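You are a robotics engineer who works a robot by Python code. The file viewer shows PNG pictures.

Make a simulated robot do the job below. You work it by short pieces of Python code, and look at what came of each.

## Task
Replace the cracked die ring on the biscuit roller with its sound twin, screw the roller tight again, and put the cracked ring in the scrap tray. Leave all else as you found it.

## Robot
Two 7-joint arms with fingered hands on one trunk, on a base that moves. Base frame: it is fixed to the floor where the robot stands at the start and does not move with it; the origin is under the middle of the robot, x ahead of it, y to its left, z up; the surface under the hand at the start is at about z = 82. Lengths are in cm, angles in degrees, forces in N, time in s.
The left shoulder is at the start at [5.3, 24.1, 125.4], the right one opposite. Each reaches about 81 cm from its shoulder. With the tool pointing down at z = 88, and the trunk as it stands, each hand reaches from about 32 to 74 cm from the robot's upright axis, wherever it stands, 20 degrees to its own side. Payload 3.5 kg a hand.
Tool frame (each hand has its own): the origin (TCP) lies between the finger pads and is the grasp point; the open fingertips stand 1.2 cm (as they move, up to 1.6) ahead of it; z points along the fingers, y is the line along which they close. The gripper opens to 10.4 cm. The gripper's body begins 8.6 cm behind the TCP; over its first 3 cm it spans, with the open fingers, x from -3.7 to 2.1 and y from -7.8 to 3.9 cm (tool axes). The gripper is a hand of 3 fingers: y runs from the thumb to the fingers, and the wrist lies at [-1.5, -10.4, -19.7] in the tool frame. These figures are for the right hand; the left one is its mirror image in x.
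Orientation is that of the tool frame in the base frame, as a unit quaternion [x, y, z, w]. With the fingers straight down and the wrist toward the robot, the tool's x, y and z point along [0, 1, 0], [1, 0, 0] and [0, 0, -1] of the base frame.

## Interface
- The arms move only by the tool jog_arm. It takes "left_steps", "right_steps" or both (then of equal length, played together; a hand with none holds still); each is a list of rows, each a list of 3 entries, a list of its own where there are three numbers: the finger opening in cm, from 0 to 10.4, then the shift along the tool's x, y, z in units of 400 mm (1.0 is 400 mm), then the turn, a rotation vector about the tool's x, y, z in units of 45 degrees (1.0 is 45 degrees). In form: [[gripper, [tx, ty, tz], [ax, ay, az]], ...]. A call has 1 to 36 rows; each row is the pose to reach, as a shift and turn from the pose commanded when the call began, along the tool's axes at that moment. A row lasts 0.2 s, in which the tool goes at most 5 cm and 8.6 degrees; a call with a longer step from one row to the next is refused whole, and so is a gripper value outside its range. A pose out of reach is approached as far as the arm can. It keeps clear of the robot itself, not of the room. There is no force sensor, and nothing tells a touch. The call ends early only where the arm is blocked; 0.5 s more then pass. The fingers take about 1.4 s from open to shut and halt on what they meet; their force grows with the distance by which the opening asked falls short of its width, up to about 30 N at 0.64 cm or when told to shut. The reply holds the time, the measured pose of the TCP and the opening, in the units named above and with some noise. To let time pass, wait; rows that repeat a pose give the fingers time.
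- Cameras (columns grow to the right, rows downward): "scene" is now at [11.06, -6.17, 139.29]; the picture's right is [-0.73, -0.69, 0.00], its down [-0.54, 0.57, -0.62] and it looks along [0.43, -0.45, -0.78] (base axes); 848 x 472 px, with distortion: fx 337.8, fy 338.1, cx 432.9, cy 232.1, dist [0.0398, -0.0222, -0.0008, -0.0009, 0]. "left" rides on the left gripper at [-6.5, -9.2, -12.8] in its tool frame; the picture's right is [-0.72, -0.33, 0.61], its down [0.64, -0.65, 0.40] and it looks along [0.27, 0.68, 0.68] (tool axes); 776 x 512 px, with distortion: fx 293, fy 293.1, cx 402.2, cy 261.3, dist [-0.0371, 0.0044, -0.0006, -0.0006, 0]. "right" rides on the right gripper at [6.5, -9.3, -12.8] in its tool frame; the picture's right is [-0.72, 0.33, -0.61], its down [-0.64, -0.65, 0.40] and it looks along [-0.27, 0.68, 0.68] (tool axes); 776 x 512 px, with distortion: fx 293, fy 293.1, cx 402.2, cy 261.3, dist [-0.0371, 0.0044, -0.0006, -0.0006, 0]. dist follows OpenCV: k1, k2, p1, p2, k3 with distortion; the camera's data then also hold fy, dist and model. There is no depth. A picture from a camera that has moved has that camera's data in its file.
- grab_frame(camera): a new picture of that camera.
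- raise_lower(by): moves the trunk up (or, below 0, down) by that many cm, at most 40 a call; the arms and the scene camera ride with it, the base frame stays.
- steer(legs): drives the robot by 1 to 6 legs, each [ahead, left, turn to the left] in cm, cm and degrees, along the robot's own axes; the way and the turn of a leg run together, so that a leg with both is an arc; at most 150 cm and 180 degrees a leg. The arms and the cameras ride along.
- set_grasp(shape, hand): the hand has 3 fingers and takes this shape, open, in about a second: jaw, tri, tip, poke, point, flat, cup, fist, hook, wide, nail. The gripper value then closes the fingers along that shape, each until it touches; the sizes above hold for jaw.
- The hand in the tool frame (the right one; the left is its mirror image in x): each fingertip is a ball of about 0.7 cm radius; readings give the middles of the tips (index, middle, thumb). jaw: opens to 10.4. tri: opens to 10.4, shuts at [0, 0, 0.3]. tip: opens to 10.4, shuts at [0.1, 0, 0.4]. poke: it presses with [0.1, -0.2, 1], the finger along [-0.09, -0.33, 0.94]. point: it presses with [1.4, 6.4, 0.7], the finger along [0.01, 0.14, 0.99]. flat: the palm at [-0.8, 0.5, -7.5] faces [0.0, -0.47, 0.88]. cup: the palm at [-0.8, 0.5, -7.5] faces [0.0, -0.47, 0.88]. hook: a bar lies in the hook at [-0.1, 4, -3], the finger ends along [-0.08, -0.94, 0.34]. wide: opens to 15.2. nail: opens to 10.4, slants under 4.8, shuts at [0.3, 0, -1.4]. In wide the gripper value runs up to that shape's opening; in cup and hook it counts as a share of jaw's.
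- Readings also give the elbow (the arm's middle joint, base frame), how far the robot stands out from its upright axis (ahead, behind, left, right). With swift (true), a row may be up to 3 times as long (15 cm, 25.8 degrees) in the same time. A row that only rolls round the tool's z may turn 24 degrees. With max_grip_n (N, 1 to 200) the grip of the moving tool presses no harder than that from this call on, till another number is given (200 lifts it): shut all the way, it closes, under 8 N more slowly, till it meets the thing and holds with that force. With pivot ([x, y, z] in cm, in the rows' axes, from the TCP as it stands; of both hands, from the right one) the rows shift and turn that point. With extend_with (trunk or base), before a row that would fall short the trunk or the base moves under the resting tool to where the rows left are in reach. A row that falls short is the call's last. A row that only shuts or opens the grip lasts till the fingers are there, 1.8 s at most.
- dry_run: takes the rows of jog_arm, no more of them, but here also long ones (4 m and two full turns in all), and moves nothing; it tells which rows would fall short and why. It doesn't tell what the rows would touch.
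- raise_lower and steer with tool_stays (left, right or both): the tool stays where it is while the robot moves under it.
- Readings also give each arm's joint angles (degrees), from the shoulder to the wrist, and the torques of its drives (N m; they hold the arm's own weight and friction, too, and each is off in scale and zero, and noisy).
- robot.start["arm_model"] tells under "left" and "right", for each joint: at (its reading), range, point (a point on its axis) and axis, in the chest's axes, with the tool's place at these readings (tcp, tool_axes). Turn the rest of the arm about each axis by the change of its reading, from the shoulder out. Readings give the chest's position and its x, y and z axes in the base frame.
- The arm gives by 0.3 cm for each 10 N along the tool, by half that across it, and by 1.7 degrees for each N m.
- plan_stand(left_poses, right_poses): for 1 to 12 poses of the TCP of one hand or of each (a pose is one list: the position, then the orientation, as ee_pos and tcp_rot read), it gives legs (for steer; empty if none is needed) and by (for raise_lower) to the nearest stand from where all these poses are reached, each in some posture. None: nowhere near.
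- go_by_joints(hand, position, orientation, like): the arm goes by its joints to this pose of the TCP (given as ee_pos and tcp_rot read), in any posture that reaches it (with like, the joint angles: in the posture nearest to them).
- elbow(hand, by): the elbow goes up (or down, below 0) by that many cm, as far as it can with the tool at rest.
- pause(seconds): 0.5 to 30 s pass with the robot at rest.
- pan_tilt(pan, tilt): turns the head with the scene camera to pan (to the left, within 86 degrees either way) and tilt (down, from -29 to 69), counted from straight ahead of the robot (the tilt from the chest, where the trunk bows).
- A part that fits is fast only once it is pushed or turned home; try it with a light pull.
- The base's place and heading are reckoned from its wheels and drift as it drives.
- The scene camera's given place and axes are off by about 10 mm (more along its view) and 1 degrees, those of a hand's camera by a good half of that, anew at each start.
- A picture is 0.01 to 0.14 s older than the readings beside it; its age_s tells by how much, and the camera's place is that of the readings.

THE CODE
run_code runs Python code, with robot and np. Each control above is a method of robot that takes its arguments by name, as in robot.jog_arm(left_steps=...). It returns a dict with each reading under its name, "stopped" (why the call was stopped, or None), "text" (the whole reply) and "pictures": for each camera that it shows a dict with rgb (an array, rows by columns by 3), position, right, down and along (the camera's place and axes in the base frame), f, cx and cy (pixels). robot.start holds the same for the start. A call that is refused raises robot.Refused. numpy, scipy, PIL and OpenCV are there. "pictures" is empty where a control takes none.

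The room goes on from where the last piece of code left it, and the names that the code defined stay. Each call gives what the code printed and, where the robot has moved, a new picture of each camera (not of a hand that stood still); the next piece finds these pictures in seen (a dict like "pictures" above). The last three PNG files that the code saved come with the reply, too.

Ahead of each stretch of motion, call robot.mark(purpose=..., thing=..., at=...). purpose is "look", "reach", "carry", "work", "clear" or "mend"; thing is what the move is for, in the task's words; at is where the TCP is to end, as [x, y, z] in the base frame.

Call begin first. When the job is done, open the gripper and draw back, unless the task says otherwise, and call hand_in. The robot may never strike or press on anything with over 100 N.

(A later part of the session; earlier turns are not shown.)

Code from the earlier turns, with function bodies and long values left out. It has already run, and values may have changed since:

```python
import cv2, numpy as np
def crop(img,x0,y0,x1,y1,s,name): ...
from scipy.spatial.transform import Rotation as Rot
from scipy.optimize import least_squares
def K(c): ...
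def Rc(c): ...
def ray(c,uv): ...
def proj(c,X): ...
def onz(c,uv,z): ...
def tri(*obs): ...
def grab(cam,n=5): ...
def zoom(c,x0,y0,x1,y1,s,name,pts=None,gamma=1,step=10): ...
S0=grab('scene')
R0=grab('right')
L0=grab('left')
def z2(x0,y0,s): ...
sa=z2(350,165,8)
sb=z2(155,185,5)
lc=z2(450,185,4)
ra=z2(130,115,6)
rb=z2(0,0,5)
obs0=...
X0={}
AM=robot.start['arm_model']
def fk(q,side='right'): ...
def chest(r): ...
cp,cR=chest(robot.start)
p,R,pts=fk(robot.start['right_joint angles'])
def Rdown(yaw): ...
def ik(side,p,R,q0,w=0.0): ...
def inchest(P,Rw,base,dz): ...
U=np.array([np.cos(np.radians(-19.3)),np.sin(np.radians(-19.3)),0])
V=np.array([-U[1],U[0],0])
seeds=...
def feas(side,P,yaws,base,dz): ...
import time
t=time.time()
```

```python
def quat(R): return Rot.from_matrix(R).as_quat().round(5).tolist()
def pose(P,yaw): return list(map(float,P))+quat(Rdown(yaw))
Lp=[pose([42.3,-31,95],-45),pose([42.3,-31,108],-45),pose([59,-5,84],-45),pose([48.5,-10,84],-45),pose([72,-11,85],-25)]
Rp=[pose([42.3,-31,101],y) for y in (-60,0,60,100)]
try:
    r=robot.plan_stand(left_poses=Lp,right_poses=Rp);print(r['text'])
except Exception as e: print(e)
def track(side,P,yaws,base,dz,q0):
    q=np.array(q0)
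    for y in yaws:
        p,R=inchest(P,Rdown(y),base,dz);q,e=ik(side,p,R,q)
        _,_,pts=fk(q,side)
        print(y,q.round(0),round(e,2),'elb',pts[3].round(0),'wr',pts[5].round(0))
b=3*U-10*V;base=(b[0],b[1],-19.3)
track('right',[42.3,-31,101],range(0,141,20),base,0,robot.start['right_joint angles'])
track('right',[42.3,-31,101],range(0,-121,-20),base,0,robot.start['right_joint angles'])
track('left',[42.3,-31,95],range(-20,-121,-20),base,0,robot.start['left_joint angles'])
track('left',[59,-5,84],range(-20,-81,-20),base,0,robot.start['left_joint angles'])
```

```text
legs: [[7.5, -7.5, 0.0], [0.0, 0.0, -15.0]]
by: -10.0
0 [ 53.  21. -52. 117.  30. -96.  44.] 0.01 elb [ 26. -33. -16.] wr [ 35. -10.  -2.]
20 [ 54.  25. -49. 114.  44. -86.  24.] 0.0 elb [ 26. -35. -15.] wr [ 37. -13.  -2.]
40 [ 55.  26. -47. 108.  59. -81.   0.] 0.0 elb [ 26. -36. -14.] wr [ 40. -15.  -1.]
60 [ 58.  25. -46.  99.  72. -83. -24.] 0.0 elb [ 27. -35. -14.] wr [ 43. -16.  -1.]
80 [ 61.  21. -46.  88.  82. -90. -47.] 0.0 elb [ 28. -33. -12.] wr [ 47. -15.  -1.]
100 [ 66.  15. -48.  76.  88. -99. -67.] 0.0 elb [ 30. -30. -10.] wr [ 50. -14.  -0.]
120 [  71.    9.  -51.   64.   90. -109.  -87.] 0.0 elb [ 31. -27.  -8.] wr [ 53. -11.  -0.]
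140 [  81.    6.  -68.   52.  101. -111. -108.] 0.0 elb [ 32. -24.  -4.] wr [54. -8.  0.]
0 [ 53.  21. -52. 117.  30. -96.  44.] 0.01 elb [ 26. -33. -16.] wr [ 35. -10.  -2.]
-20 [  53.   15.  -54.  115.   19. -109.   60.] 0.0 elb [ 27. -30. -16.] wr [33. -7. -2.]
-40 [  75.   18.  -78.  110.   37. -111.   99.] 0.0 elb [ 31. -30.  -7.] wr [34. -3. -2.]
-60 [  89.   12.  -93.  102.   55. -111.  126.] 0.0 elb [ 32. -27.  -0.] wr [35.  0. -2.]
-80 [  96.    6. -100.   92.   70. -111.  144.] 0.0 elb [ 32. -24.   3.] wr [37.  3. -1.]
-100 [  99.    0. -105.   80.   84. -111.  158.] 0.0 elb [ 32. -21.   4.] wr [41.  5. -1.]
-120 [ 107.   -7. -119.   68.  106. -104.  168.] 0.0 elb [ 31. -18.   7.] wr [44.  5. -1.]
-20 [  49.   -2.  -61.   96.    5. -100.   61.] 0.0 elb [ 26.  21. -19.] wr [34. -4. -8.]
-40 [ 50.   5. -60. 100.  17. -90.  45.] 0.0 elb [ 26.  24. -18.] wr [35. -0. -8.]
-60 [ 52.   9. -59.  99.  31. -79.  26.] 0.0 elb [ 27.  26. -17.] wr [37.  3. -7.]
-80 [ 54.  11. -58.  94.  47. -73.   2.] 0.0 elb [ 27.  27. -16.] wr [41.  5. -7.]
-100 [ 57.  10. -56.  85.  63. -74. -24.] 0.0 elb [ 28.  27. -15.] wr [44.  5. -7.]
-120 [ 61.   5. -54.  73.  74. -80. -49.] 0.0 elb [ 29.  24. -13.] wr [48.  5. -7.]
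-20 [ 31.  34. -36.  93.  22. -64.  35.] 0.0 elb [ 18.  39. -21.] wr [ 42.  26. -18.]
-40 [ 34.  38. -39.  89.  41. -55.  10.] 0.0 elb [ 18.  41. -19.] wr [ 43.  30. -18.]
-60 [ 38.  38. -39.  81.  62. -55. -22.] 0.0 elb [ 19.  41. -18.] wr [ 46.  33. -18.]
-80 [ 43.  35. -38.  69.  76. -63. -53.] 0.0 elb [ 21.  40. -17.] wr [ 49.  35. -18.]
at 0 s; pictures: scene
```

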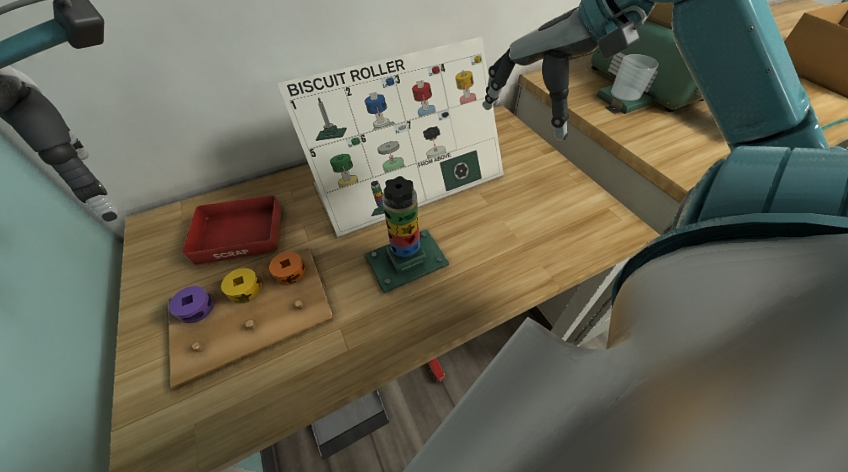

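```python
def uvz(P): P=np.array(P);return np.array([P@U,P@V,P[2]]).round(1)
X,res=tri((S0,(520,76)),(R0,(545,373)));print('counter back corner',uvz(X),res)
for z in (85,90,95):
    print(z,[uvz(onz(S0,uv,z)) for uv in [(520,76),(690,195),(600,95),(690,108),(790,60),(840,90)]])
print('wheel',[uvz(onz(R0,(20,400),z)) for z in (10,20,30)])
print('leg',uvz(onz(S0,(560,335),30)),uvz(onz(S0,(560,335),0)))
b=6*U-14*V;base=(b[0],b[1],-19.3);print(base)
track('right',[32,-46.8,111],[0],base,0,robot.start['right_joint angles'])
track('left',[53.7,-1.8,115.4],[0],base,0,robot.start['left_joint angles'])
track('right',[42.3,-31,101],range(0,141,20),base,0,robot.start['right_joint angles'])
track('right',[42.3,-31,101],range(0,-61,-20),base,0,robot.start['right_joint angles'])
track('left',[42.3,-31,95],range(-20,-121,-20),base,0,robot.start['left_joint angles'])
track('left',[42.3,-31,106],range(-20,-121,-20),base,0,robot.start['left_joint angles'])
track('left',[59,-5,84],range(-20,-81,-20),base,0,robot.start['left_joint angles'])
track('left',[74,-11,84],range(-20,-81,-20),base,0,robot.start['left_joint angles'])
```

```text
counter back corner [ 87.1 -69.1  90.5] [array([ 0.1, -1.5]), array([-1.8,  0.5])]
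85 [array([ 94.8, -76. ,  85. ]), array([ 34.1, -77.4,  85. ]), array([ 74.4, -90.2,  85. ]), array([  57.3, -107.4,   85. ]), array([  61.4, -163.4,   85. ]), array([  42.9, -158.2,   85. ])]
90 [array([ 87.2, -69.2,  90. ]), array([ 32.1, -70.5,  90. ]), array([ 68.7, -82.1,  90. ]), array([ 53.2, -97.7,  90. ]), array([  56.9, -148.5,   90. ]), array([  40.1, -143.9,   90. ])]
95 [array([ 79.6, -62.4,  95. ]), array([ 30.1, -63.6,  95. ]), array([ 63., -74.,  95.]), array([ 49.1, -88. ,  95. ]), array([  52.4, -133.7,   95. ]), array([  37.3, -129.5,   95. ])]
wheel [array([20.1, -7.6, 10. ]), array([21.4, -9.6, 20. ]), array([ 22.8, -11.6,  30. ])]
leg [ 31.8 -59.5  30. ] [ 37.1 -75.3   0. ]
(np.float64(1.0356042115142534), np.float64(-15.19629967844455), -19.3)
0 [-34. 121.  46. 140.  73. -53.  66.] 0.02 elb [ 13. -49.  13.] wr [ 26. -25.   8.]
0 [  73.   58.  -42.  127.   59. -111.   68.] 0.0 elb [19. 49. -3.] wr [30. 28. 12.]
0 [  51.   14.  -54.  119.   24. -103.   46.] 0.01 elb [ 26. -29. -17.] wr [32. -6. -2.]
20 [ 52.  18. -51. 117.  37. -92.  28.] 0.0 elb [ 26. -31. -17.] wr [34. -9. -2.]
40 [ 53.  21. -48. 112.  52. -85.   6.] 0.0 elb [ 26. -33. -16.] wr [ 37. -11.  -2.]
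60 [ 55.  20. -47. 104.  66. -85. -17.] 0.0 elb [ 27. -32. -15.] wr [ 40. -12.  -1.]
80 [ 59.  16. -47.  94.  78. -90. -39.] 0.0 elb [ 28. -31. -14.] wr [ 44. -11.  -1.]
100 [ 63.  12. -48.  82.  85. -98. -60.] 0.0 elb [ 30. -28. -12.] wr [ 47. -10.  -1.]
120 [  68.    6.  -51.   71.   89. -107.  -79.] 0.0 elb [ 31. -25. -10.] wr [50. -7. -0.]
140 [  76.    3.  -63.   60.   97. -111.  -99.] 0.0 elb [ 32. -23.  -6.] wr [51. -4. -0.]
0 [  51.   14.  -54.  119.   24. -103.   46.] 0.01 elb [ 26. -29. -17.] wr [32. -6. -2.]
-20 [  61.   13.  -66.  116.   24. -111.   74.] 0.0 elb [ 29. -28. -14.] wr [30. -3. -2.]
-40 [  82.   11.  -87.  110.   44. -111.  111.] 0.0 elb [ 32. -27.  -4.] wr [31.  1. -2.]
-60 [  93.    4.  -97.  101.   61. -111.  134.] 0.0 elb [ 32. -23.   1.] wr [32.  4. -2.]
-20 [  45.    6.  -60.  109.    5. -105.   61.] 0.0 elb [ 24.  25. -20.] wr [31.  0. -8.]
-40 [ 46.  12. -59. 112.  17. -93.  46.] 0.0 elb [ 25.  28. -20.] wr [32.  4. -8.]
-60 [ 48.  17. -58. 111.  31. -82.  28.] 0.0 elb [ 25.  31. -19.] wr [34.  7. -8.]
-80 [ 51.  19. -57. 106.  48. -75.   5.] 0.0 elb [ 26.  32. -17.] wr [38.  9. -7.]
-100 [ 54.  18. -55.  98.  64. -75. -20.] 0.0 elb [ 27.  31. -16.] wr [41.  9. -7.]
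-120 [ 57.  15. -55.  87.  76. -81. -44.] 0.0 elb [ 28.  29. -15.] wr [45.  9. -7.]
-20 [  75.   10.  -71.  113.   37. -111.   82.] 0.0 elb [31. 27. -7.] wr [30.  0.  3.]
-40 [ 75.  16. -69. 116.  43. -97.  64.] 0.0 elb [31. 30. -7.] wr [31.  4.  3.]
-60 [ 74.  21. -67. 115.  52. -85.  43.] 0.0 elb [30. 33. -7.] wr [33.  7.  3.]
-80 [ 73.  23. -64. 110.  65. -77.  18.] 0.0 elb [30. 34. -7.] wr [37.  9.  3.]
-100 [ 73.  22. -61. 102.  78. -76.  -9.] 0.0 elb [30. 33. -7.] wr [40.  9.  4.]
-120 [ 74.  18. -59.  91.  90. -82. -34.] 0.0 elb [31. 31. -7.] wr [44.  9.  4.]
-20 [ 24.  41. -31.  99.  25. -62.  33.] 0.0 elb [ 14.  43. -21.] wr [ 39.  30. -18.]
-40 [ 27.  45. -34.  95.  45. -53.   7.] 0.0 elb [ 14.  44. -19.] wr [ 40.  34. -18.]
-60 [ 31.  45. -34.  86.  66. -54. -25.] 0.0 elb [ 16.  44. -18.] wr [ 43.  37. -18.]
-80 [ 37.  42. -34.  75.  79. -64. -55.] 0.0 elb [ 18.  43. -17.] wr [ 46.  39. -18.]
-20 [ 56.  18. -35.  43.  31. -48.  10.] 0.0 elb [ 27.  32. -15.] wr [ 55.  30. -17.]
-40 [ 61.  16. -28.  28.  50. -47. -31.] 0.0 elb [ 29.  31. -12.] wr [ 56.  33. -17.]
-60 [ 68.  13. -28.  11.  67. -48. -66.] 0.95 elb [30. 30. -9.] wr [ 57.  35. -17.]
-80 [ 68.  14. -29.  11.  72. -53. -86.] 2.37 elb [30. 30. -9.] wr [ 57.  36. -17.]
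at 0 s; pictures: none, as the robot has not moved
```

```python
for u in (15,18,21,24):
    print(u,[ (proj(R0,u*U+v*V+[0,0,80])[0].round(0),proj(S0,u*U+v*V+[0,0,80])[0].round(0)) for v in (-15,-5,5)])
zoom(R0,0,300,200,512,4,'a.png',gamma=.6)
zoom(S0,200,280,640,472,2,'b.png',gamma=.6)
```

```text
15 [(array([-663.,  556.]), array([501., 435.])), (array([-1008.,   388.]), array([442., 473.])), (array([-1636.,   137.]), array([376., 515.]))]
18 [(array([-369.,  462.]), array([490., 415.])), (array([-545.,  326.]), array([433., 450.])), (array([-830.,  157.]), array([368., 490.]))]
21 [(array([-223.,  413.]), array([479., 396.])), (array([-335.,  295.]), array([424., 429.])), (array([-492.,  164.]), array([361., 467.]))]
24 [(array([-132.,  380.]), array([470., 379.])), (array([-216.,  275.]), array([415., 410.])), (array([-319.,  164.]), array([354., 445.]))]
at 0 s; pictures: a.png, b.png
```

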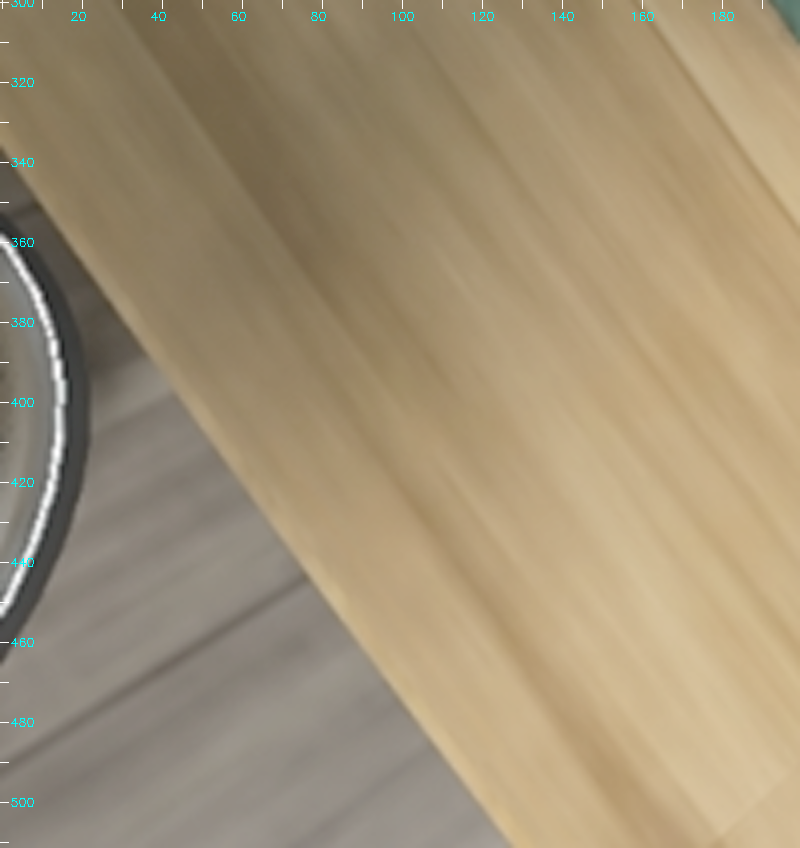

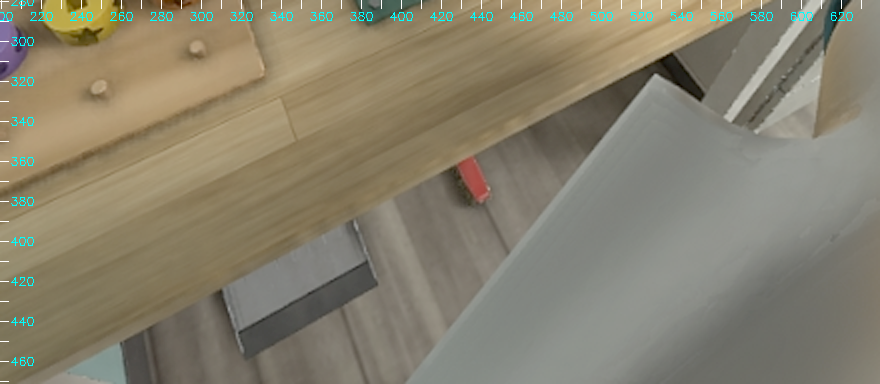

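```python
robot.mark(purpose="reach",thing="biscuit roller",at=[14.6,-71.5,110.9])
d=5.0*U-17*V-np.array([-0.32,-0.09,0])
d=Rot.from_euler('z',9.65,degrees=True).apply(d)
r=robot.steer(legs=[[float(d[0]),float(d[1]),-19.3]]);print(r['text'])
robot.mark(purpose="look",thing="biscuit roller",at=r['right_ee_pos'])
r=robot.pan_tilt(pan=8,tilt=50);print(r['text'])
```

```text
clock: 2.0
left_ee_pos: [49.48, -36.95, 115.32]
left_tcp_rot: [0.815, 0.579, 0.0, 0.0]
left_finger_gap: 10.34
left_shape: jaw
left_fingertips: [[-0.65, 5.81, 0.27], [1.07, 5.91, 0.37], [-0.02, -5.89, 0.18]]
left_joint angles: [74.1, -6.7, -42.1, 86.9, 17.9, -114.3, 47.5]
left_joint torques: [13.08, -2.6, 3.79, 2.4, -0.45, 0.58, -0.07]
left_elbow: [37.27, -11.26, 116.58]
right_ee_pos: [14.23, -72.39, 110.85]
right_tcp_rot: [0.815, 0.579, 0.0, 0.001]
right_finger_gap: 10.37
right_shape: jaw
right_fingertips: [[0.61, 5.87, 0.33], [-1.04, 5.89, 0.37], [-0.02, -5.93, 0.16]]
right_joint angles: [-18.8, 57.6, 60.4, 130.2, 75.6, -96.3, 11.0]
right_joint torques: [3.03, 9.2, 4.98, 1.4, -0.14, 0.87, 0.23]
right_elbow: [-16.42, -66.12, 111.85]
trunk travel left (down, up): [-35.0, 40.4]
robot x, y, heading: [-0.84, -17.94, -19.3]
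stands out: [61.3, 24.0, 29.9, 57.3]
chest position: [2.47, -18.64, 125.67]
chest axes: [[0.9403, -0.328, -0.0908], [0.3293, 0.9442, -0.0004], [0.0859, -0.0295, 0.9959]]
head pan, tilt: [-46.6, 51.5]
clock: 3.6
left_ee_pos: [49.36, -37.01, 115.35]
left_tcp_rot: [0.815, 0.579, 0.0, 0.0]
left_finger_gap: 10.34
left_shape: jaw
left_fingertips: [[-0.65, 5.81, 0.27], [1.07, 5.91, 0.37], [-0.02, -5.89, 0.18]]
left_joint angles: [74.1, -6.7, -42.1, 86.9, 18.0, -114.3, 47.5]
left_joint torques: [13.1, -2.31, 3.71, 2.64, -0.42, 0.58, -0.09]
left_elbow: [37.27, -11.26, 116.58]
right_ee_pos: [14.22, -72.51, 110.87]
right_tcp_rot: [0.815, 0.579, 0.0, 0.001]
right_finger_gap: 10.37
right_shape: jaw
right_fingertips: [[0.61, 5.87, 0.33], [-1.04, 5.89, 0.37], [-0.02, -5.93, 0.16]]
right_joint angles: [-18.8, 57.6, 60.4, 130.2, 75.6, -96.3, 11.0]
right_joint torques: [3.16, 8.88, 4.95, 1.41, -0.14, 0.88, 0.23]
right_elbow: [-16.42, -66.12, 111.85]
trunk travel left (down, up): [-35.0, 40.4]
robot x, y, heading: [-0.84, -17.98, -19.3]
stands out: [61.3, 24.0, 29.9, 57.4]
chest position: [2.36, -18.77, 125.68]
chest axes: [[0.9402, -0.3281, -0.0909], [0.3295, 0.9442, 0.0], [0.0858, -0.0299, 0.9959]]
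head pan, tilt: [7.9, 49.9]
at 4 s; pictures: scene, right, left
```

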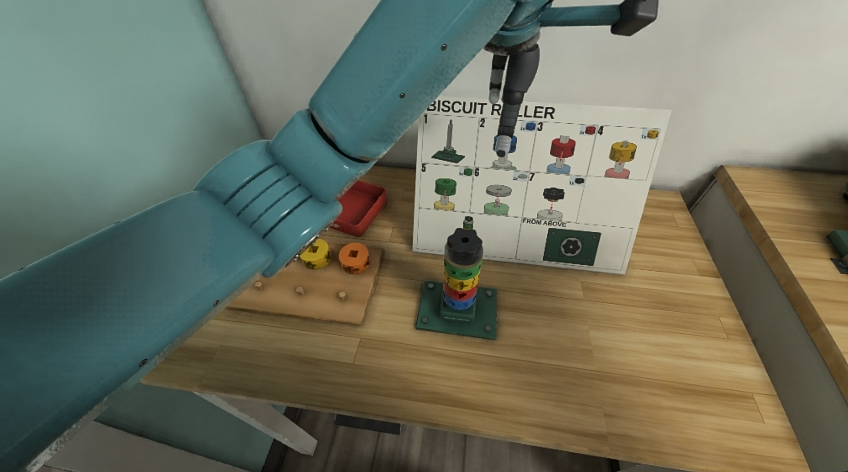

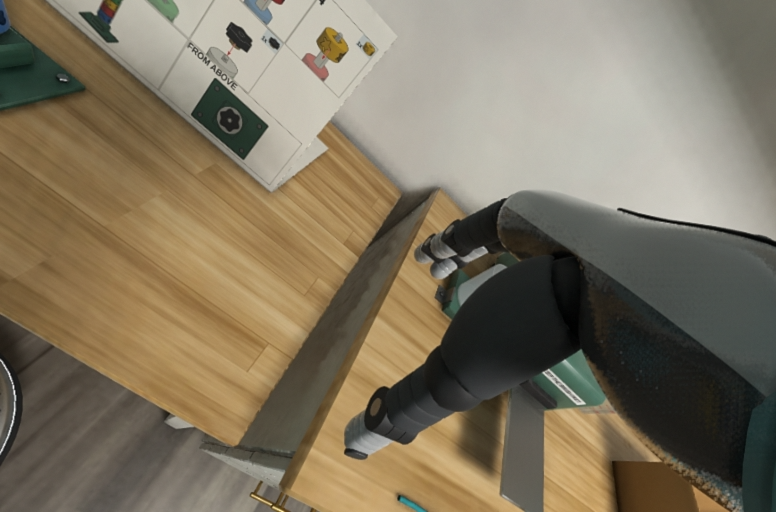

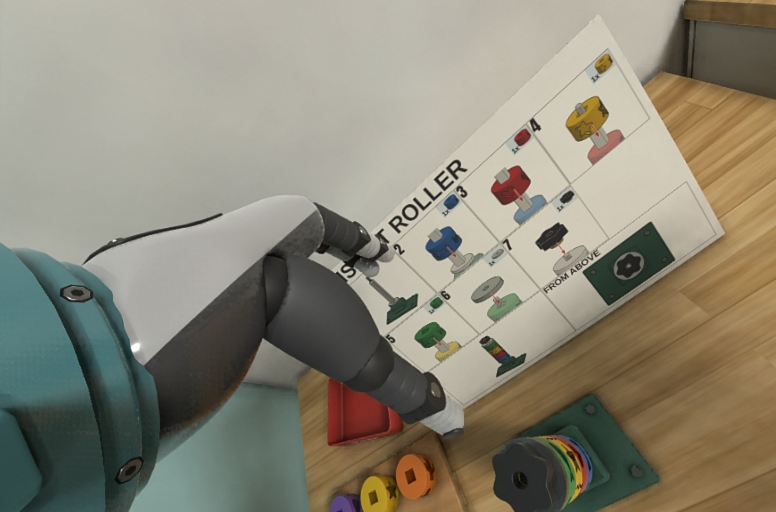

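```python
def grab(cam,n=5):
    ims=[];cs=[];rs=[]
    for i in range(n):
        r=robot.grab_frame(camera=cam); c=r['pictures'][cam]; ims.append(c['rgb'].astype(float));cs.append(c);rs.append(r)
    c=dict(c); c['rgb']=np.clip(np.mean(ims,0),0,255).astype(np.uint8)
    for k in ('position','right','down','along'): c[k]=np.mean([x[k] for x in cs],0)
    c['cam']=cam;c['sd']=np.std([x['position'] for x in cs],0)
    c['r']={k:v for k,v in rs[-1].items() if k!='pictures'}
    return c
S0['cam']='scene';R0['cam']='right';L0['cam']='left'
S1=grab('scene');R1=grab('right');L1=grab('left')
print(S1['position'],S1['sd'],R1['position'],R1['sd'],L1['position'],L1['sd']);print(L1['r'])
zoom(S1,405,215,515,345,8,'a.png',gamma=.7)
zoom(S1,235,170,405,335,6,'b.png',gamma=.8)
zoom(L1,480,380,670,512,6,'c.png',gamma=.6)
```

```text
[ 12.76 -21.12 139.53] [0. 0. 0.] [  7.65 -63.26 123.68] [0. 0. 0.] [ 38.52 -40.22 128.13] [0. 0. 0.]
{'stopped': None, 'text': 'taken', 'taken': ''}
at 4 s; pictures: a.png, b.png, c.png
```

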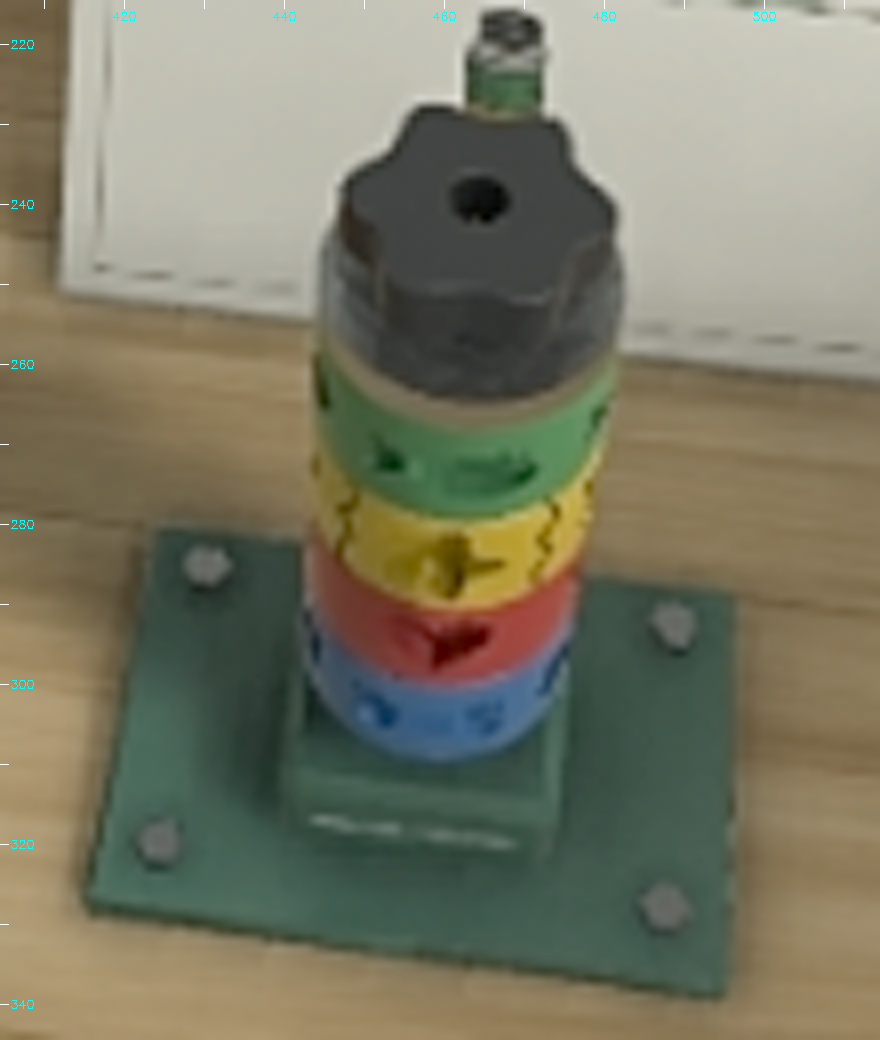

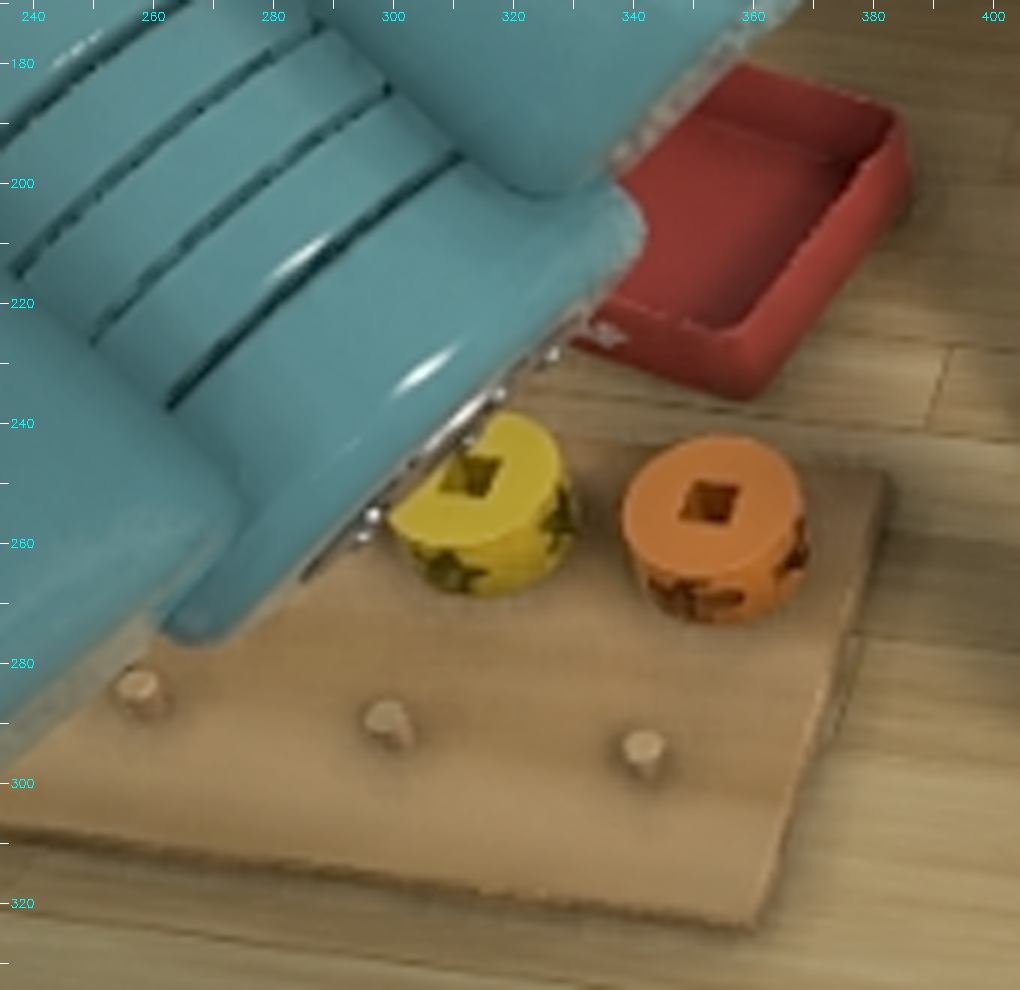

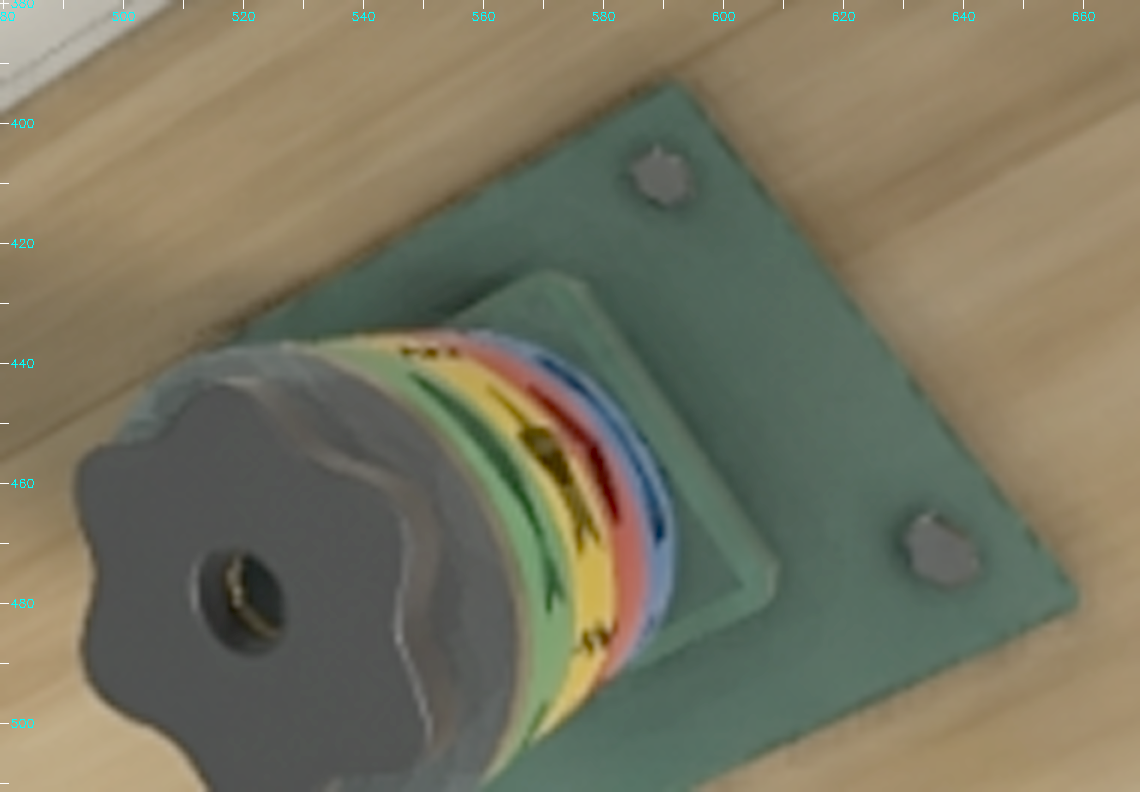

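```python
zoom(L1,310,365,480,512,6,'a.png',gamma=.8)
zoom(R1,0,0,290,200,4,'b.png',gamma=.8)
zoom(L1,430,10,740,400,3,'c.png',gamma=.9)
```

```text
at 4 s; pictures: a.png, b.png, c.png
```

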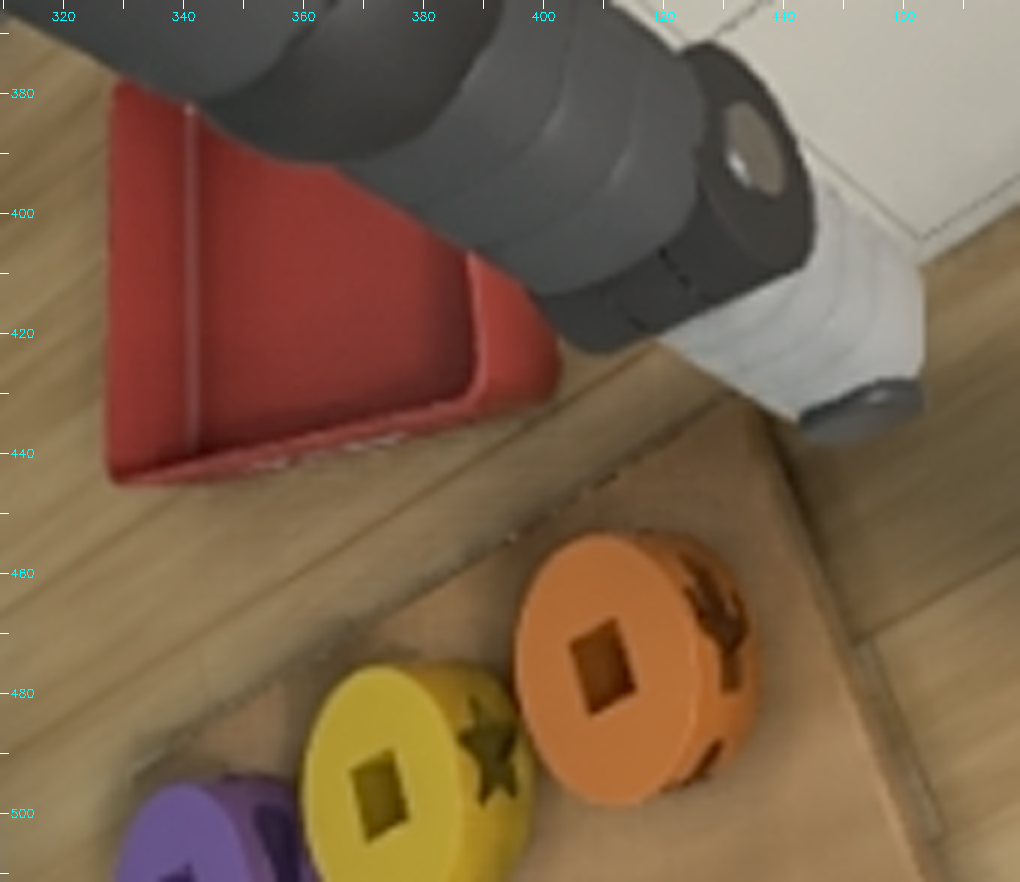

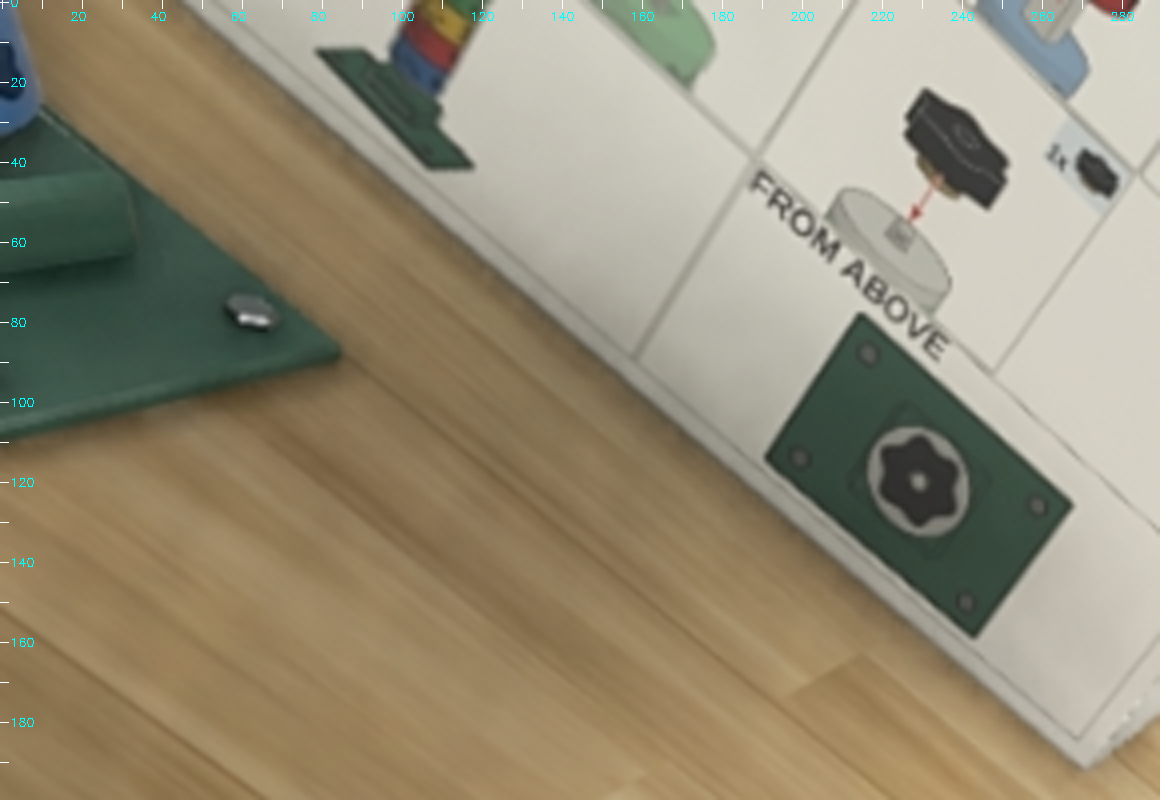

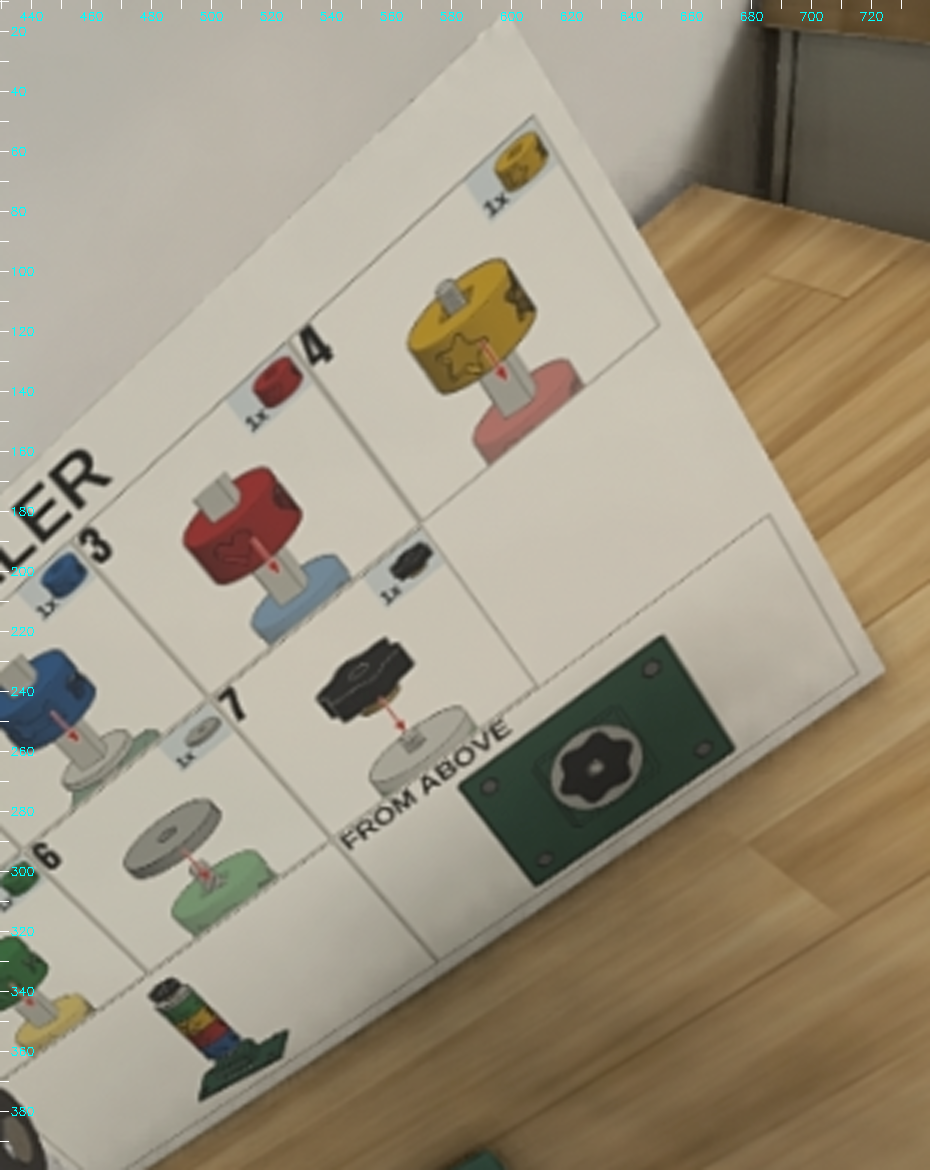

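```python
views={'S0':S0,'R0':R0,'L0':L0,'S1':S1,'R1':R1,'L1':L1}
for k,v in views.items(): v['name']=k; v['ep']=int(k[1])
OBS=[]
for k,o in obs0.items():
    if k[0]=='t': continue
    for c,uv in o: OBS.append((c['name'],k,np.array(uv),0.8 if k[:2] in('bc','pc') else .4))
def add(v,f,d,s=.4):
    for k,xy in d.items(): OBS.append((v,k,f(*xy),s))
add('S1',z2(405,215,8),{'knob':(480,199),'b1':(160,840),'b2':(664,904),'b3':(673,624),'b4':(206,564)})
add('S0',sa,{'b4':(191,713)})
add('S1',z2(235,170,6),{'yel':(470,477),'ora':(710,502),'p1':(137,686),'p2':(385,717),'p3':(643,746)})
add('L1',z2(480,380,6),{'knob':(238,601),'b3':(661,177),'b2':(940,551)})
add('L1',z2(310,365,6),{'ora':(602,667),'yel':(379,795)})
add('R1',z2(0,0,4),{'b3':(250,308),'fa':(918,481),'fa1':(868,353),'fa2':(1037,506),'fa3':(966,602),'fa4':(800,458)})
add('L1',z2(430,10,3),{'fa':(597,767),'fa1':(490,787),'fa2':(652,668),'fa3':(704,749),'fa4':(544,860)})
add('R0',z2(260,30,3),{'fa':(356,845),'fa1':(349,762),'fa2':(433,880),'fa3':(360,925),'fa4':(279,810)},.5)
add('S0',z2(350,165,8),{'fa':(889,46),'fa4':(795,166)})
CAL={c:np.zeros(6) for c in('scene','right','left')};DR=np.zeros(3);VN={}
def corr(c,cal=None,dr=None,vn=None):
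    cal=(CAL if cal is None else cal)[c['cam']];dr=DR if dr is None else dr
    vn=(VN if vn is None else vn).get(c.get('name'),np.zeros(6))
    R=Rc(c).T;u,_,vt=np.linalg.svd(R);R=u@vt
    e=cal+vn
    p=np.array(c['position'])+R@e[3:];R=R@Rot.from_rotvec(np.radians(e[:3])).as_matrix()
    if c.get('ep',1)==0:
        Rz=Rot.from_euler('z',dr[2],degrees=True).as_matrix();p=Rz@p+[dr[0],dr[1],0];R=Rz@R
    d=dict(c);d['position']=p;d['right'],d['down'],d['along']=R.T;return d
def fproj(c,X):
    Y=(np.atleast_2d(X)-c['position'])@Rc(c).T;x=Y[:,0]/Y[:,2];y=Y[:,1]/Y[:,2];r2=x*x+y*y
    k1,k2,p1,p2,k3=c['dist'];f=1+k1*r2+k2*r2*r2+k3*r2**3
    return np.c_[c['f']*(x*f+2*p1*x*y+p2*(r2+2*x*x))+c['cx'],c['fy']*(y*f+p1*(r2+2*y*y)+2*p2*x*y)+c['cy']]
from scipy.sparse import lil_matrix
PT={}
def BA(verbose=True,extra=None):
    global CAL,DR,VN,PT
    names=sorted({o[1] for o in OBS});cnt={n:sum(o[1]==n for o in OBS) for n in names};names=[n for n in names if cnt[n]>1]
    idx={n:i for i,n in enumerate(names)};vs=sorted({o[0] for o in OBS})
    X=np.array([PT[n] if n in PT else tri(*[(corr(views[o[0]]),o[2]) for o in OBS if o[1]==n])[0] for n in names])
    by={v:[o for o in OBS if o[0]==v and o[1] in idx] for v in vs}
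    by={v:(np.array([idx[o[1]] for o in l],int),np.array([o[2] for o in l]),np.array([o[3] for o in l]),l) for v,l in by.items() if l};vs=list(by)
    x0=np.r_[CAL['scene'],CAL['right'],CAL['left'],DR,np.concatenate([VN.get(v,np.zeros(6)) for v in vs]),X.ravel()];nv=21+6*len(vs)
    def un(x): return {'scene':x[:6],'right':x[6:12],'left':x[12:18]},x[18:21],{v:x[21+6*i:27+6*i] for i,v in enumerate(vs)},x[nv:].reshape(-1,3)
    sp=np.r_[[.7]*3,.6,.6,1,[.4]*3,[.4]*3,[.4]*3,[.4]*3,.6,.6,.7,np.tile([.08]*3+[.04]*3,len(vs))]
    flat=[[idx[n] for n in g if n in idx] for g in (('b1','b2','b3','b4'),('p1','p2','p3'),('pur','yel','ora'),[n for n in names if n.startswith('T_')])]
    def f(x):
        cal,dr,vn,X=un(x);res=[]
        for v,(i,uv,s,_) in by.items():
            e=((fproj(corr(views[v],cal,dr,vn),X[i])-uv)/s[:,None]).ravel()
            res.append(np.sign(e)*np.sqrt(2*4*(np.sqrt(1+e*e/4)-1)))
        res.append(x[:nv]/sp)
        for g in flat:
            if len(g)>1: res.append((X[g,2]-X[g,2].mean())/.02)
        if all(n in idx for n in('b1','b2','b3','b4','knob')): res.append((X[[idx[n] for n in('b1','b2','b3','b4')],:2].mean(0)-X[idx['knob'],:2])/.03)
        if extra: res.append(extra(cal,X,idx))
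        return np.concatenate(res)
    s=least_squares(f,x0,max_nfev=30)
    CAL,DR,VN,X=un(s.x);PT={n:X[i] for n,i in idx.items()}
    C=np.linalg.inv(s.jac.T@s.jac);sd=np.sqrt(np.diag(C))
    if verbose:
        print('cost',s.cost,len(s.fun),len(x0));print(CAL,DR,'sd',sd[:21])
        for n,i in idx.items():
            if not n[:2] in('T_','B_'): print(n,X[i],sd[nv+3*i:nv+3*i+3])
        for v,(i,uv,sg,l) in by.items():
            e=fproj(corr(views[v]),X[i])-uv
            print(v,len(e),'rms',np.sqrt((e**2).mean()).round(2),[(o[1],x.round(1)) for o,x in zip(l,e) if abs(x).max()>1.2][:8])
BA()
```

```text
cost 15.177879427648563 217 123
{'scene': array([ 0.589, -0.159,  0.158, -0.304, -0.027,  1.682]), 'right': array([ 0.132,  0.346,  0.121, -0.151, -0.219,  0.507]), 'left': array([-0.041,  0.235,  0.077, -0.168, -0.218, -0.536])} [-0.145  0.007 -0.079] sd [0.195 0.208 0.195 0.213 0.267 0.256 0.212 0.16  0.175 0.276 0.248 0.27
 0.196 0.168 0.183 0.232 0.256 0.267 0.12  0.185 0.128]
b1 [ 41.003 -24.738  82.787] [0.274 0.195 0.44 ]
b2 [ 37.373 -35.189  82.788] [0.256 0.195 0.44 ]
b3 [ 44.004 -37.545  82.787] [0.299 0.216 0.44 ]
b4 [ 47.732 -27.107  82.787] [0.32  0.213 0.44 ]
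bc [ 42.777 -13.467  82.702] [0.294 0.222 0.456]
bc2 [ 58.578 -19.081  82.714] [0.409 0.257 0.479]
bc3 [51.208 10.093 82.584] [0.395 0.371 0.548]
fa [ 48.961 -55.315  85.997] [0.355 0.304 0.431]
fa1 [ 51.354 -52.106  88.071] [0.366 0.292 0.421]
fa2 [ 48.845 -59.326  88.048] [0.359 0.326 0.418]
fa3 [ 46.557 -58.494  83.849] [0.345 0.319 0.443]
fa4 [ 49.126 -51.314  83.822] [0.352 0.285 0.445]
knob [ 42.529 -31.149 101.728] [0.281 0.196 0.335]
ora [ 56.02  -13.439  85.799] [0.377 0.252 0.43 ]
p1 [53.752  4.416 84.081] [0.379 0.325 0.437]
p2 [51.079 -3.168 84.086] [0.352 0.279 0.437]
p3 [ 48.364 -10.748  84.082] [0.327 0.239 0.436]
pc1 [ 40.155 -22.971  82.043] [0.296 0.215 0.507]
pc2 [ 35.538 -36.056  81.845] [0.275 0.211 0.549]
pc3 [ 44.821 -39.301  82.188] [0.377 0.248 0.585]
pur [61.367  1.743 85.798] [0.426 0.331 0.431]
yel [58.693 -5.85  85.798] [0.401 0.288 0.43 ]
L0 9 rms 0.18 []
L1 10 rms 0.1 []
R0 20 rms 0.17 []
R1 6 rms 0.09 []
S0 19 rms 0.27 []
S1 10 rms 0.16 []
at 4 s; pictures: none, as the robot has not moved
```

```python
from scipy.ndimage import map_coordinates,gaussian_filter
def circ(cx,cy,z,r,a0=0,a1=360,n=72):
    a=np.radians(np.linspace(a0,a1,n));return np.c_[cx+r*np.cos(a),cy+r*np.sin(a),np.full(n,z)]
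def star(cx,cy,z,r,amp,ph,a0=0,a1=360,n=120):
    a=np.radians(np.linspace(a0,a1,n));rr=r+amp*np.cos(6*(a-np.radians(ph)));return np.c_[cx+rr*np.cos(a),cy+rr*np.sin(a),np.full(n,z)]
def edges(c,uv,w=2.0,thr=4):
    if 'g' not in c: c['g']=gaussian_filter(255*(c['rgb']/255.)**.7,(.5,.5,0))
    t=np.gradient(uv,axis=0);t/=np.linalg.norm(t,axis=1)[:,None]+1e-9;n=np.c_[-t[:,1],t[:,0]]
    s=np.arange(-w-.5,w+.51,.1);Q=uv[:,None,:]+s[None,:,None]*n[:,None,:]
    I=np.stack([map_coordinates(c['g'][...,k],[Q[...,1],Q[...,0]],order=3,mode='nearest') for k in range(3)],-1)
    G=np.linalg.norm(I[:,10:]-I[:,:-10],axis=-1);ss=s[5:-5];j=G.argmax(1);g=G.max(1)
    H,W=c['g'].shape[:2]
    ok=(g>thr)&(j>0)&(j<len(ss)-1)&(uv[:,0]>2)&(uv[:,0]<W-3)&(uv[:,1]>2)&(uv[:,1]<H-3)
    return uv+ss[j][:,None]*n,n,ok
def efit(model,p0,ws=(2.5,1.5,1.0),thr=4,prior=None):
    # model(p)->list of (view, Nx3)
    p=np.array(p0,float)
    for w in ws:
        E=[edges(c,fproj(c,X),w,thr) for c,X in model(p)]
        def f(q):
            r=[(((fproj(c,X)-e)*n).sum(1))[ok] for (c,X),(e,n,ok) in zip(model(q),E)]
            if prior is not None: r.append((q-np.array(p0))*np.array(prior))
            return np.concatenate(r)
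        s=least_squares(f,p,loss='cauchy',f_scale=.3);p=s.x
    return p,np.median(abs(s.fun)).round(2),len(s.fun)
cS0,cR0,cS1,cL1,cL0=[corr(v) for v in (S0,R0,S1,L1,L0)]
kx,ky,kz=PT['knob']
for uv in [ra(610,90),ra(868,268),ra(790,360),ra(600,315),ra(515,175)]:
    d=onz(cR0,uv,kz)-PT['knob'];print(np.hypot(*d[:2]).round(2),np.degrees(np.arctan2(d[1],d[0])).round(1)%60)
best=None
for ph in range(0,60,10):
    p,e,n=efit(lambda p:[(c,star(*p)) for c in(cR0,cS1,cL1,cS0)],[kx,ky,kz,2.0,.17,ph]);print(p,e,n)
    if best is None or n>best[2]:best=(p,e,n)
KN=best[0]
def az(c): d=c['position']-PT['knob'];return np.degrees(np.arctan2(d[1],d[0]))
RZ={}
for nm,z in [('washer top',99.6),('green top',99.0),('yellow top',96.6),('red top',94.2),('blue top',91.8)]:
    pass
pts=[fproj(cR0,star(*KN))]+[fproj(cR0,circ(kx,ky,z,2.35,az(cR0)-85,az(cR0)+85,30)) for z in (99.5,97,94.5,92,89.5,87)]
zoom(R0,180,115,290,270,8,'a.png',pts=np.vstack(pts),gamma=.7)
```

```text
2.3 12.0
2.35 8.100000000000001
2.51 7.0
2.61 9.400000000000006
2.39 14.0
[ 42.533 -31.153 101.628   2.191   0.233  10.654] 0.11 414
[ 42.534 -31.154 101.626   2.19    0.233  10.706] 0.11 416
[ 42.534 -31.154 101.626   2.19    0.233  10.693] 0.11 416
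[ 42.534 -31.153 101.627   2.19   -0.233  40.692] 0.11 416
[ 42.535 -31.154 101.626   2.19   -0.233  40.672] 0.11 417
[ 42.533 -31.153 101.628   2.191  -0.234  40.659] 0.12 412
at 4 s; pictures: a.png
```

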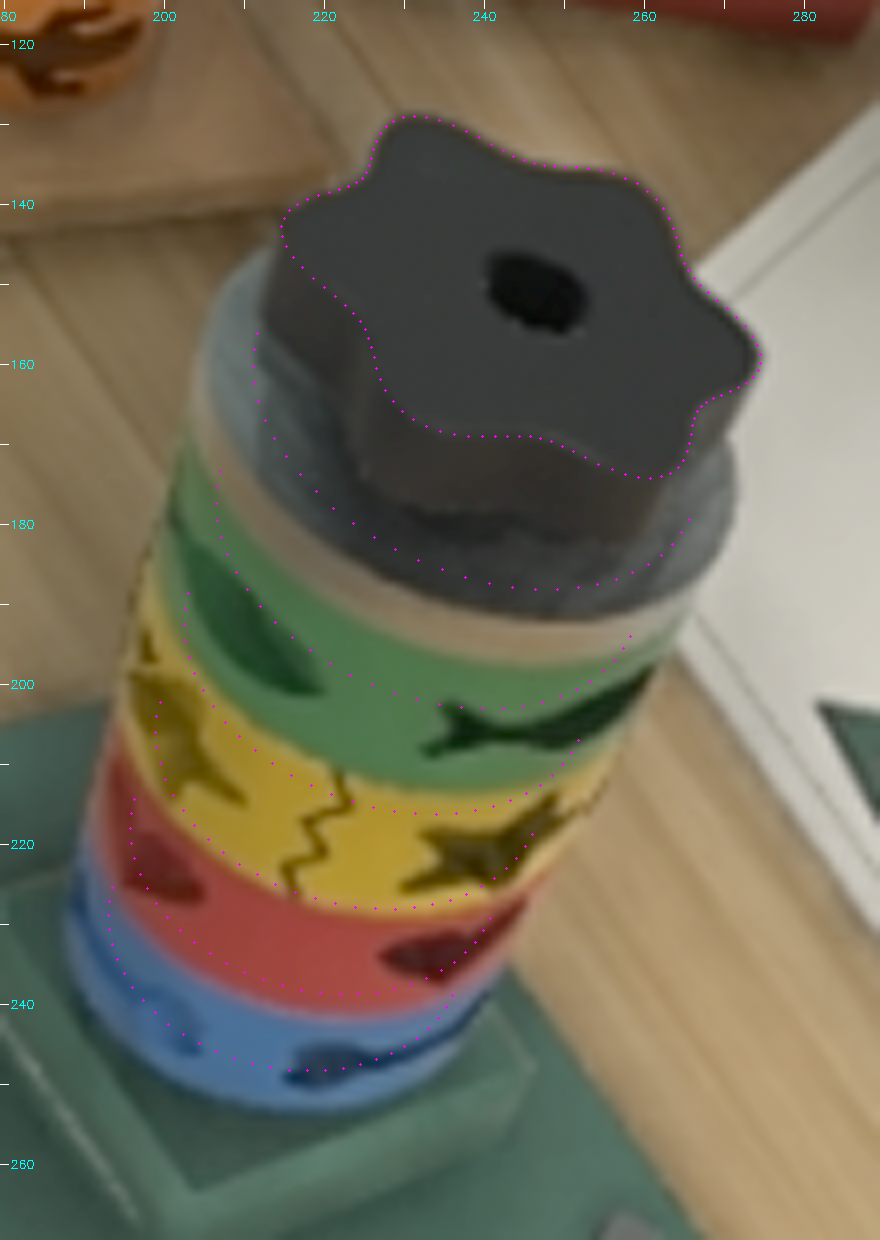

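```python
KN=np.array([42.534,-31.154,101.626,2.19,.233,10.7]);kx,ky=KN[:2]
def zfrom(c,uv,r):
    # height where the ray meets the near side of the cylinder
    d=ray(c,uv);p=c['position']-[kx,ky,0];a=d[0]**2+d[1]**2;b=2*(p[0]*d[0]+p[1]*d[1]);cc=p[0]**2+p[1]**2-r*r
    t=(-b-np.sqrt(b*b-4*a*cc))/2/a;return p[2]+t*d[2]
f8=z2(180,115,8)
zs=[zfrom(cR0,f8(*q),2.7) for q in [(500,612),(490,660),(440,788),(390,910),(340,1015),(300,1105)]];print(zs)
for z in zs:
    print(efit(lambda p:[(c,circ(p[0],p[1],p[2],p[3],az(c)-70,az(c)+70,40)) for c in(cR0,cS1,cS0,cL1)],[kx,ky,z,2.7],ws=(1.5,1,1)))
print('knob bottom',zfrom(cR0,f8(625,540),2.42))
def sq(cx,cy,z,h,ang,n=8):
    out=[]
    for k in range(4):
        a=np.radians(ang+90*k);nn=np.array([np.cos(a),np.sin(a)]);t=np.array([-nn[1],nn[0]])
        s=np.linspace(-.7,.7,n)*h;out.append(np.c_[np.array([cx,cy])+h*nn+s[:,None]*t,np.full(n,z)])
    return out
for nm in('yel','ora'):
    print(nm,efit(lambda p:[(c,X) for c in(cL0,cL1,cR0,cS0) for X in sq(*p[:5])+[circ(p[0],p[1],p[2],p[5])]],[*PT[nm],.72,-19,2.7]))
d=PT['b2']-PT['b1'];print(np.degrees(np.arctan2(d[1],d[0]))+90);d=PT['b3']-PT['b4'];print(np.degrees(np.arctan2(d[1],d[0]))+90)
```

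```text
[np.float64(99.47850786095452), np.float64(98.54168811439864), np.float64(95.71721369271344), np.float64(92.60882892085476), np.float64(89.53286488074298), np.float64(86.54830137769444)]
(array([ 42.521, -31.157,  99.511,   2.795]), np.float64(0.1), 152)
(array([ 42.522, -31.159,  98.591,   2.76 ]), np.float64(0.09), 134)
(array([ 42.576, -31.127,  95.681,   2.817]), np.float64(0.13), 132)
(array([ 42.461, -31.156,  92.642,   2.75 ]), np.float64(0.18), 132)
(array([ 42.561, -31.116,  89.815,   2.873]), np.float64(0.17), 113)
(array([ 42.52 , -31.139,  86.635,   2.819]), np.float64(0.1), 149)
knob bottom 100.47416343993096
yel (array([ 58.691,  -5.843,  85.743,   0.809, -19.412,   2.821]), np.float64(0.12), 382)
ora (array([ 56.017, -13.433,  85.72 ,   0.804, -19.537,   2.821]), np.float64(0.18), 385)
-19.153163599783355
-19.653313254771376
at 4 s; pictures: none, as the robot has not moved
```

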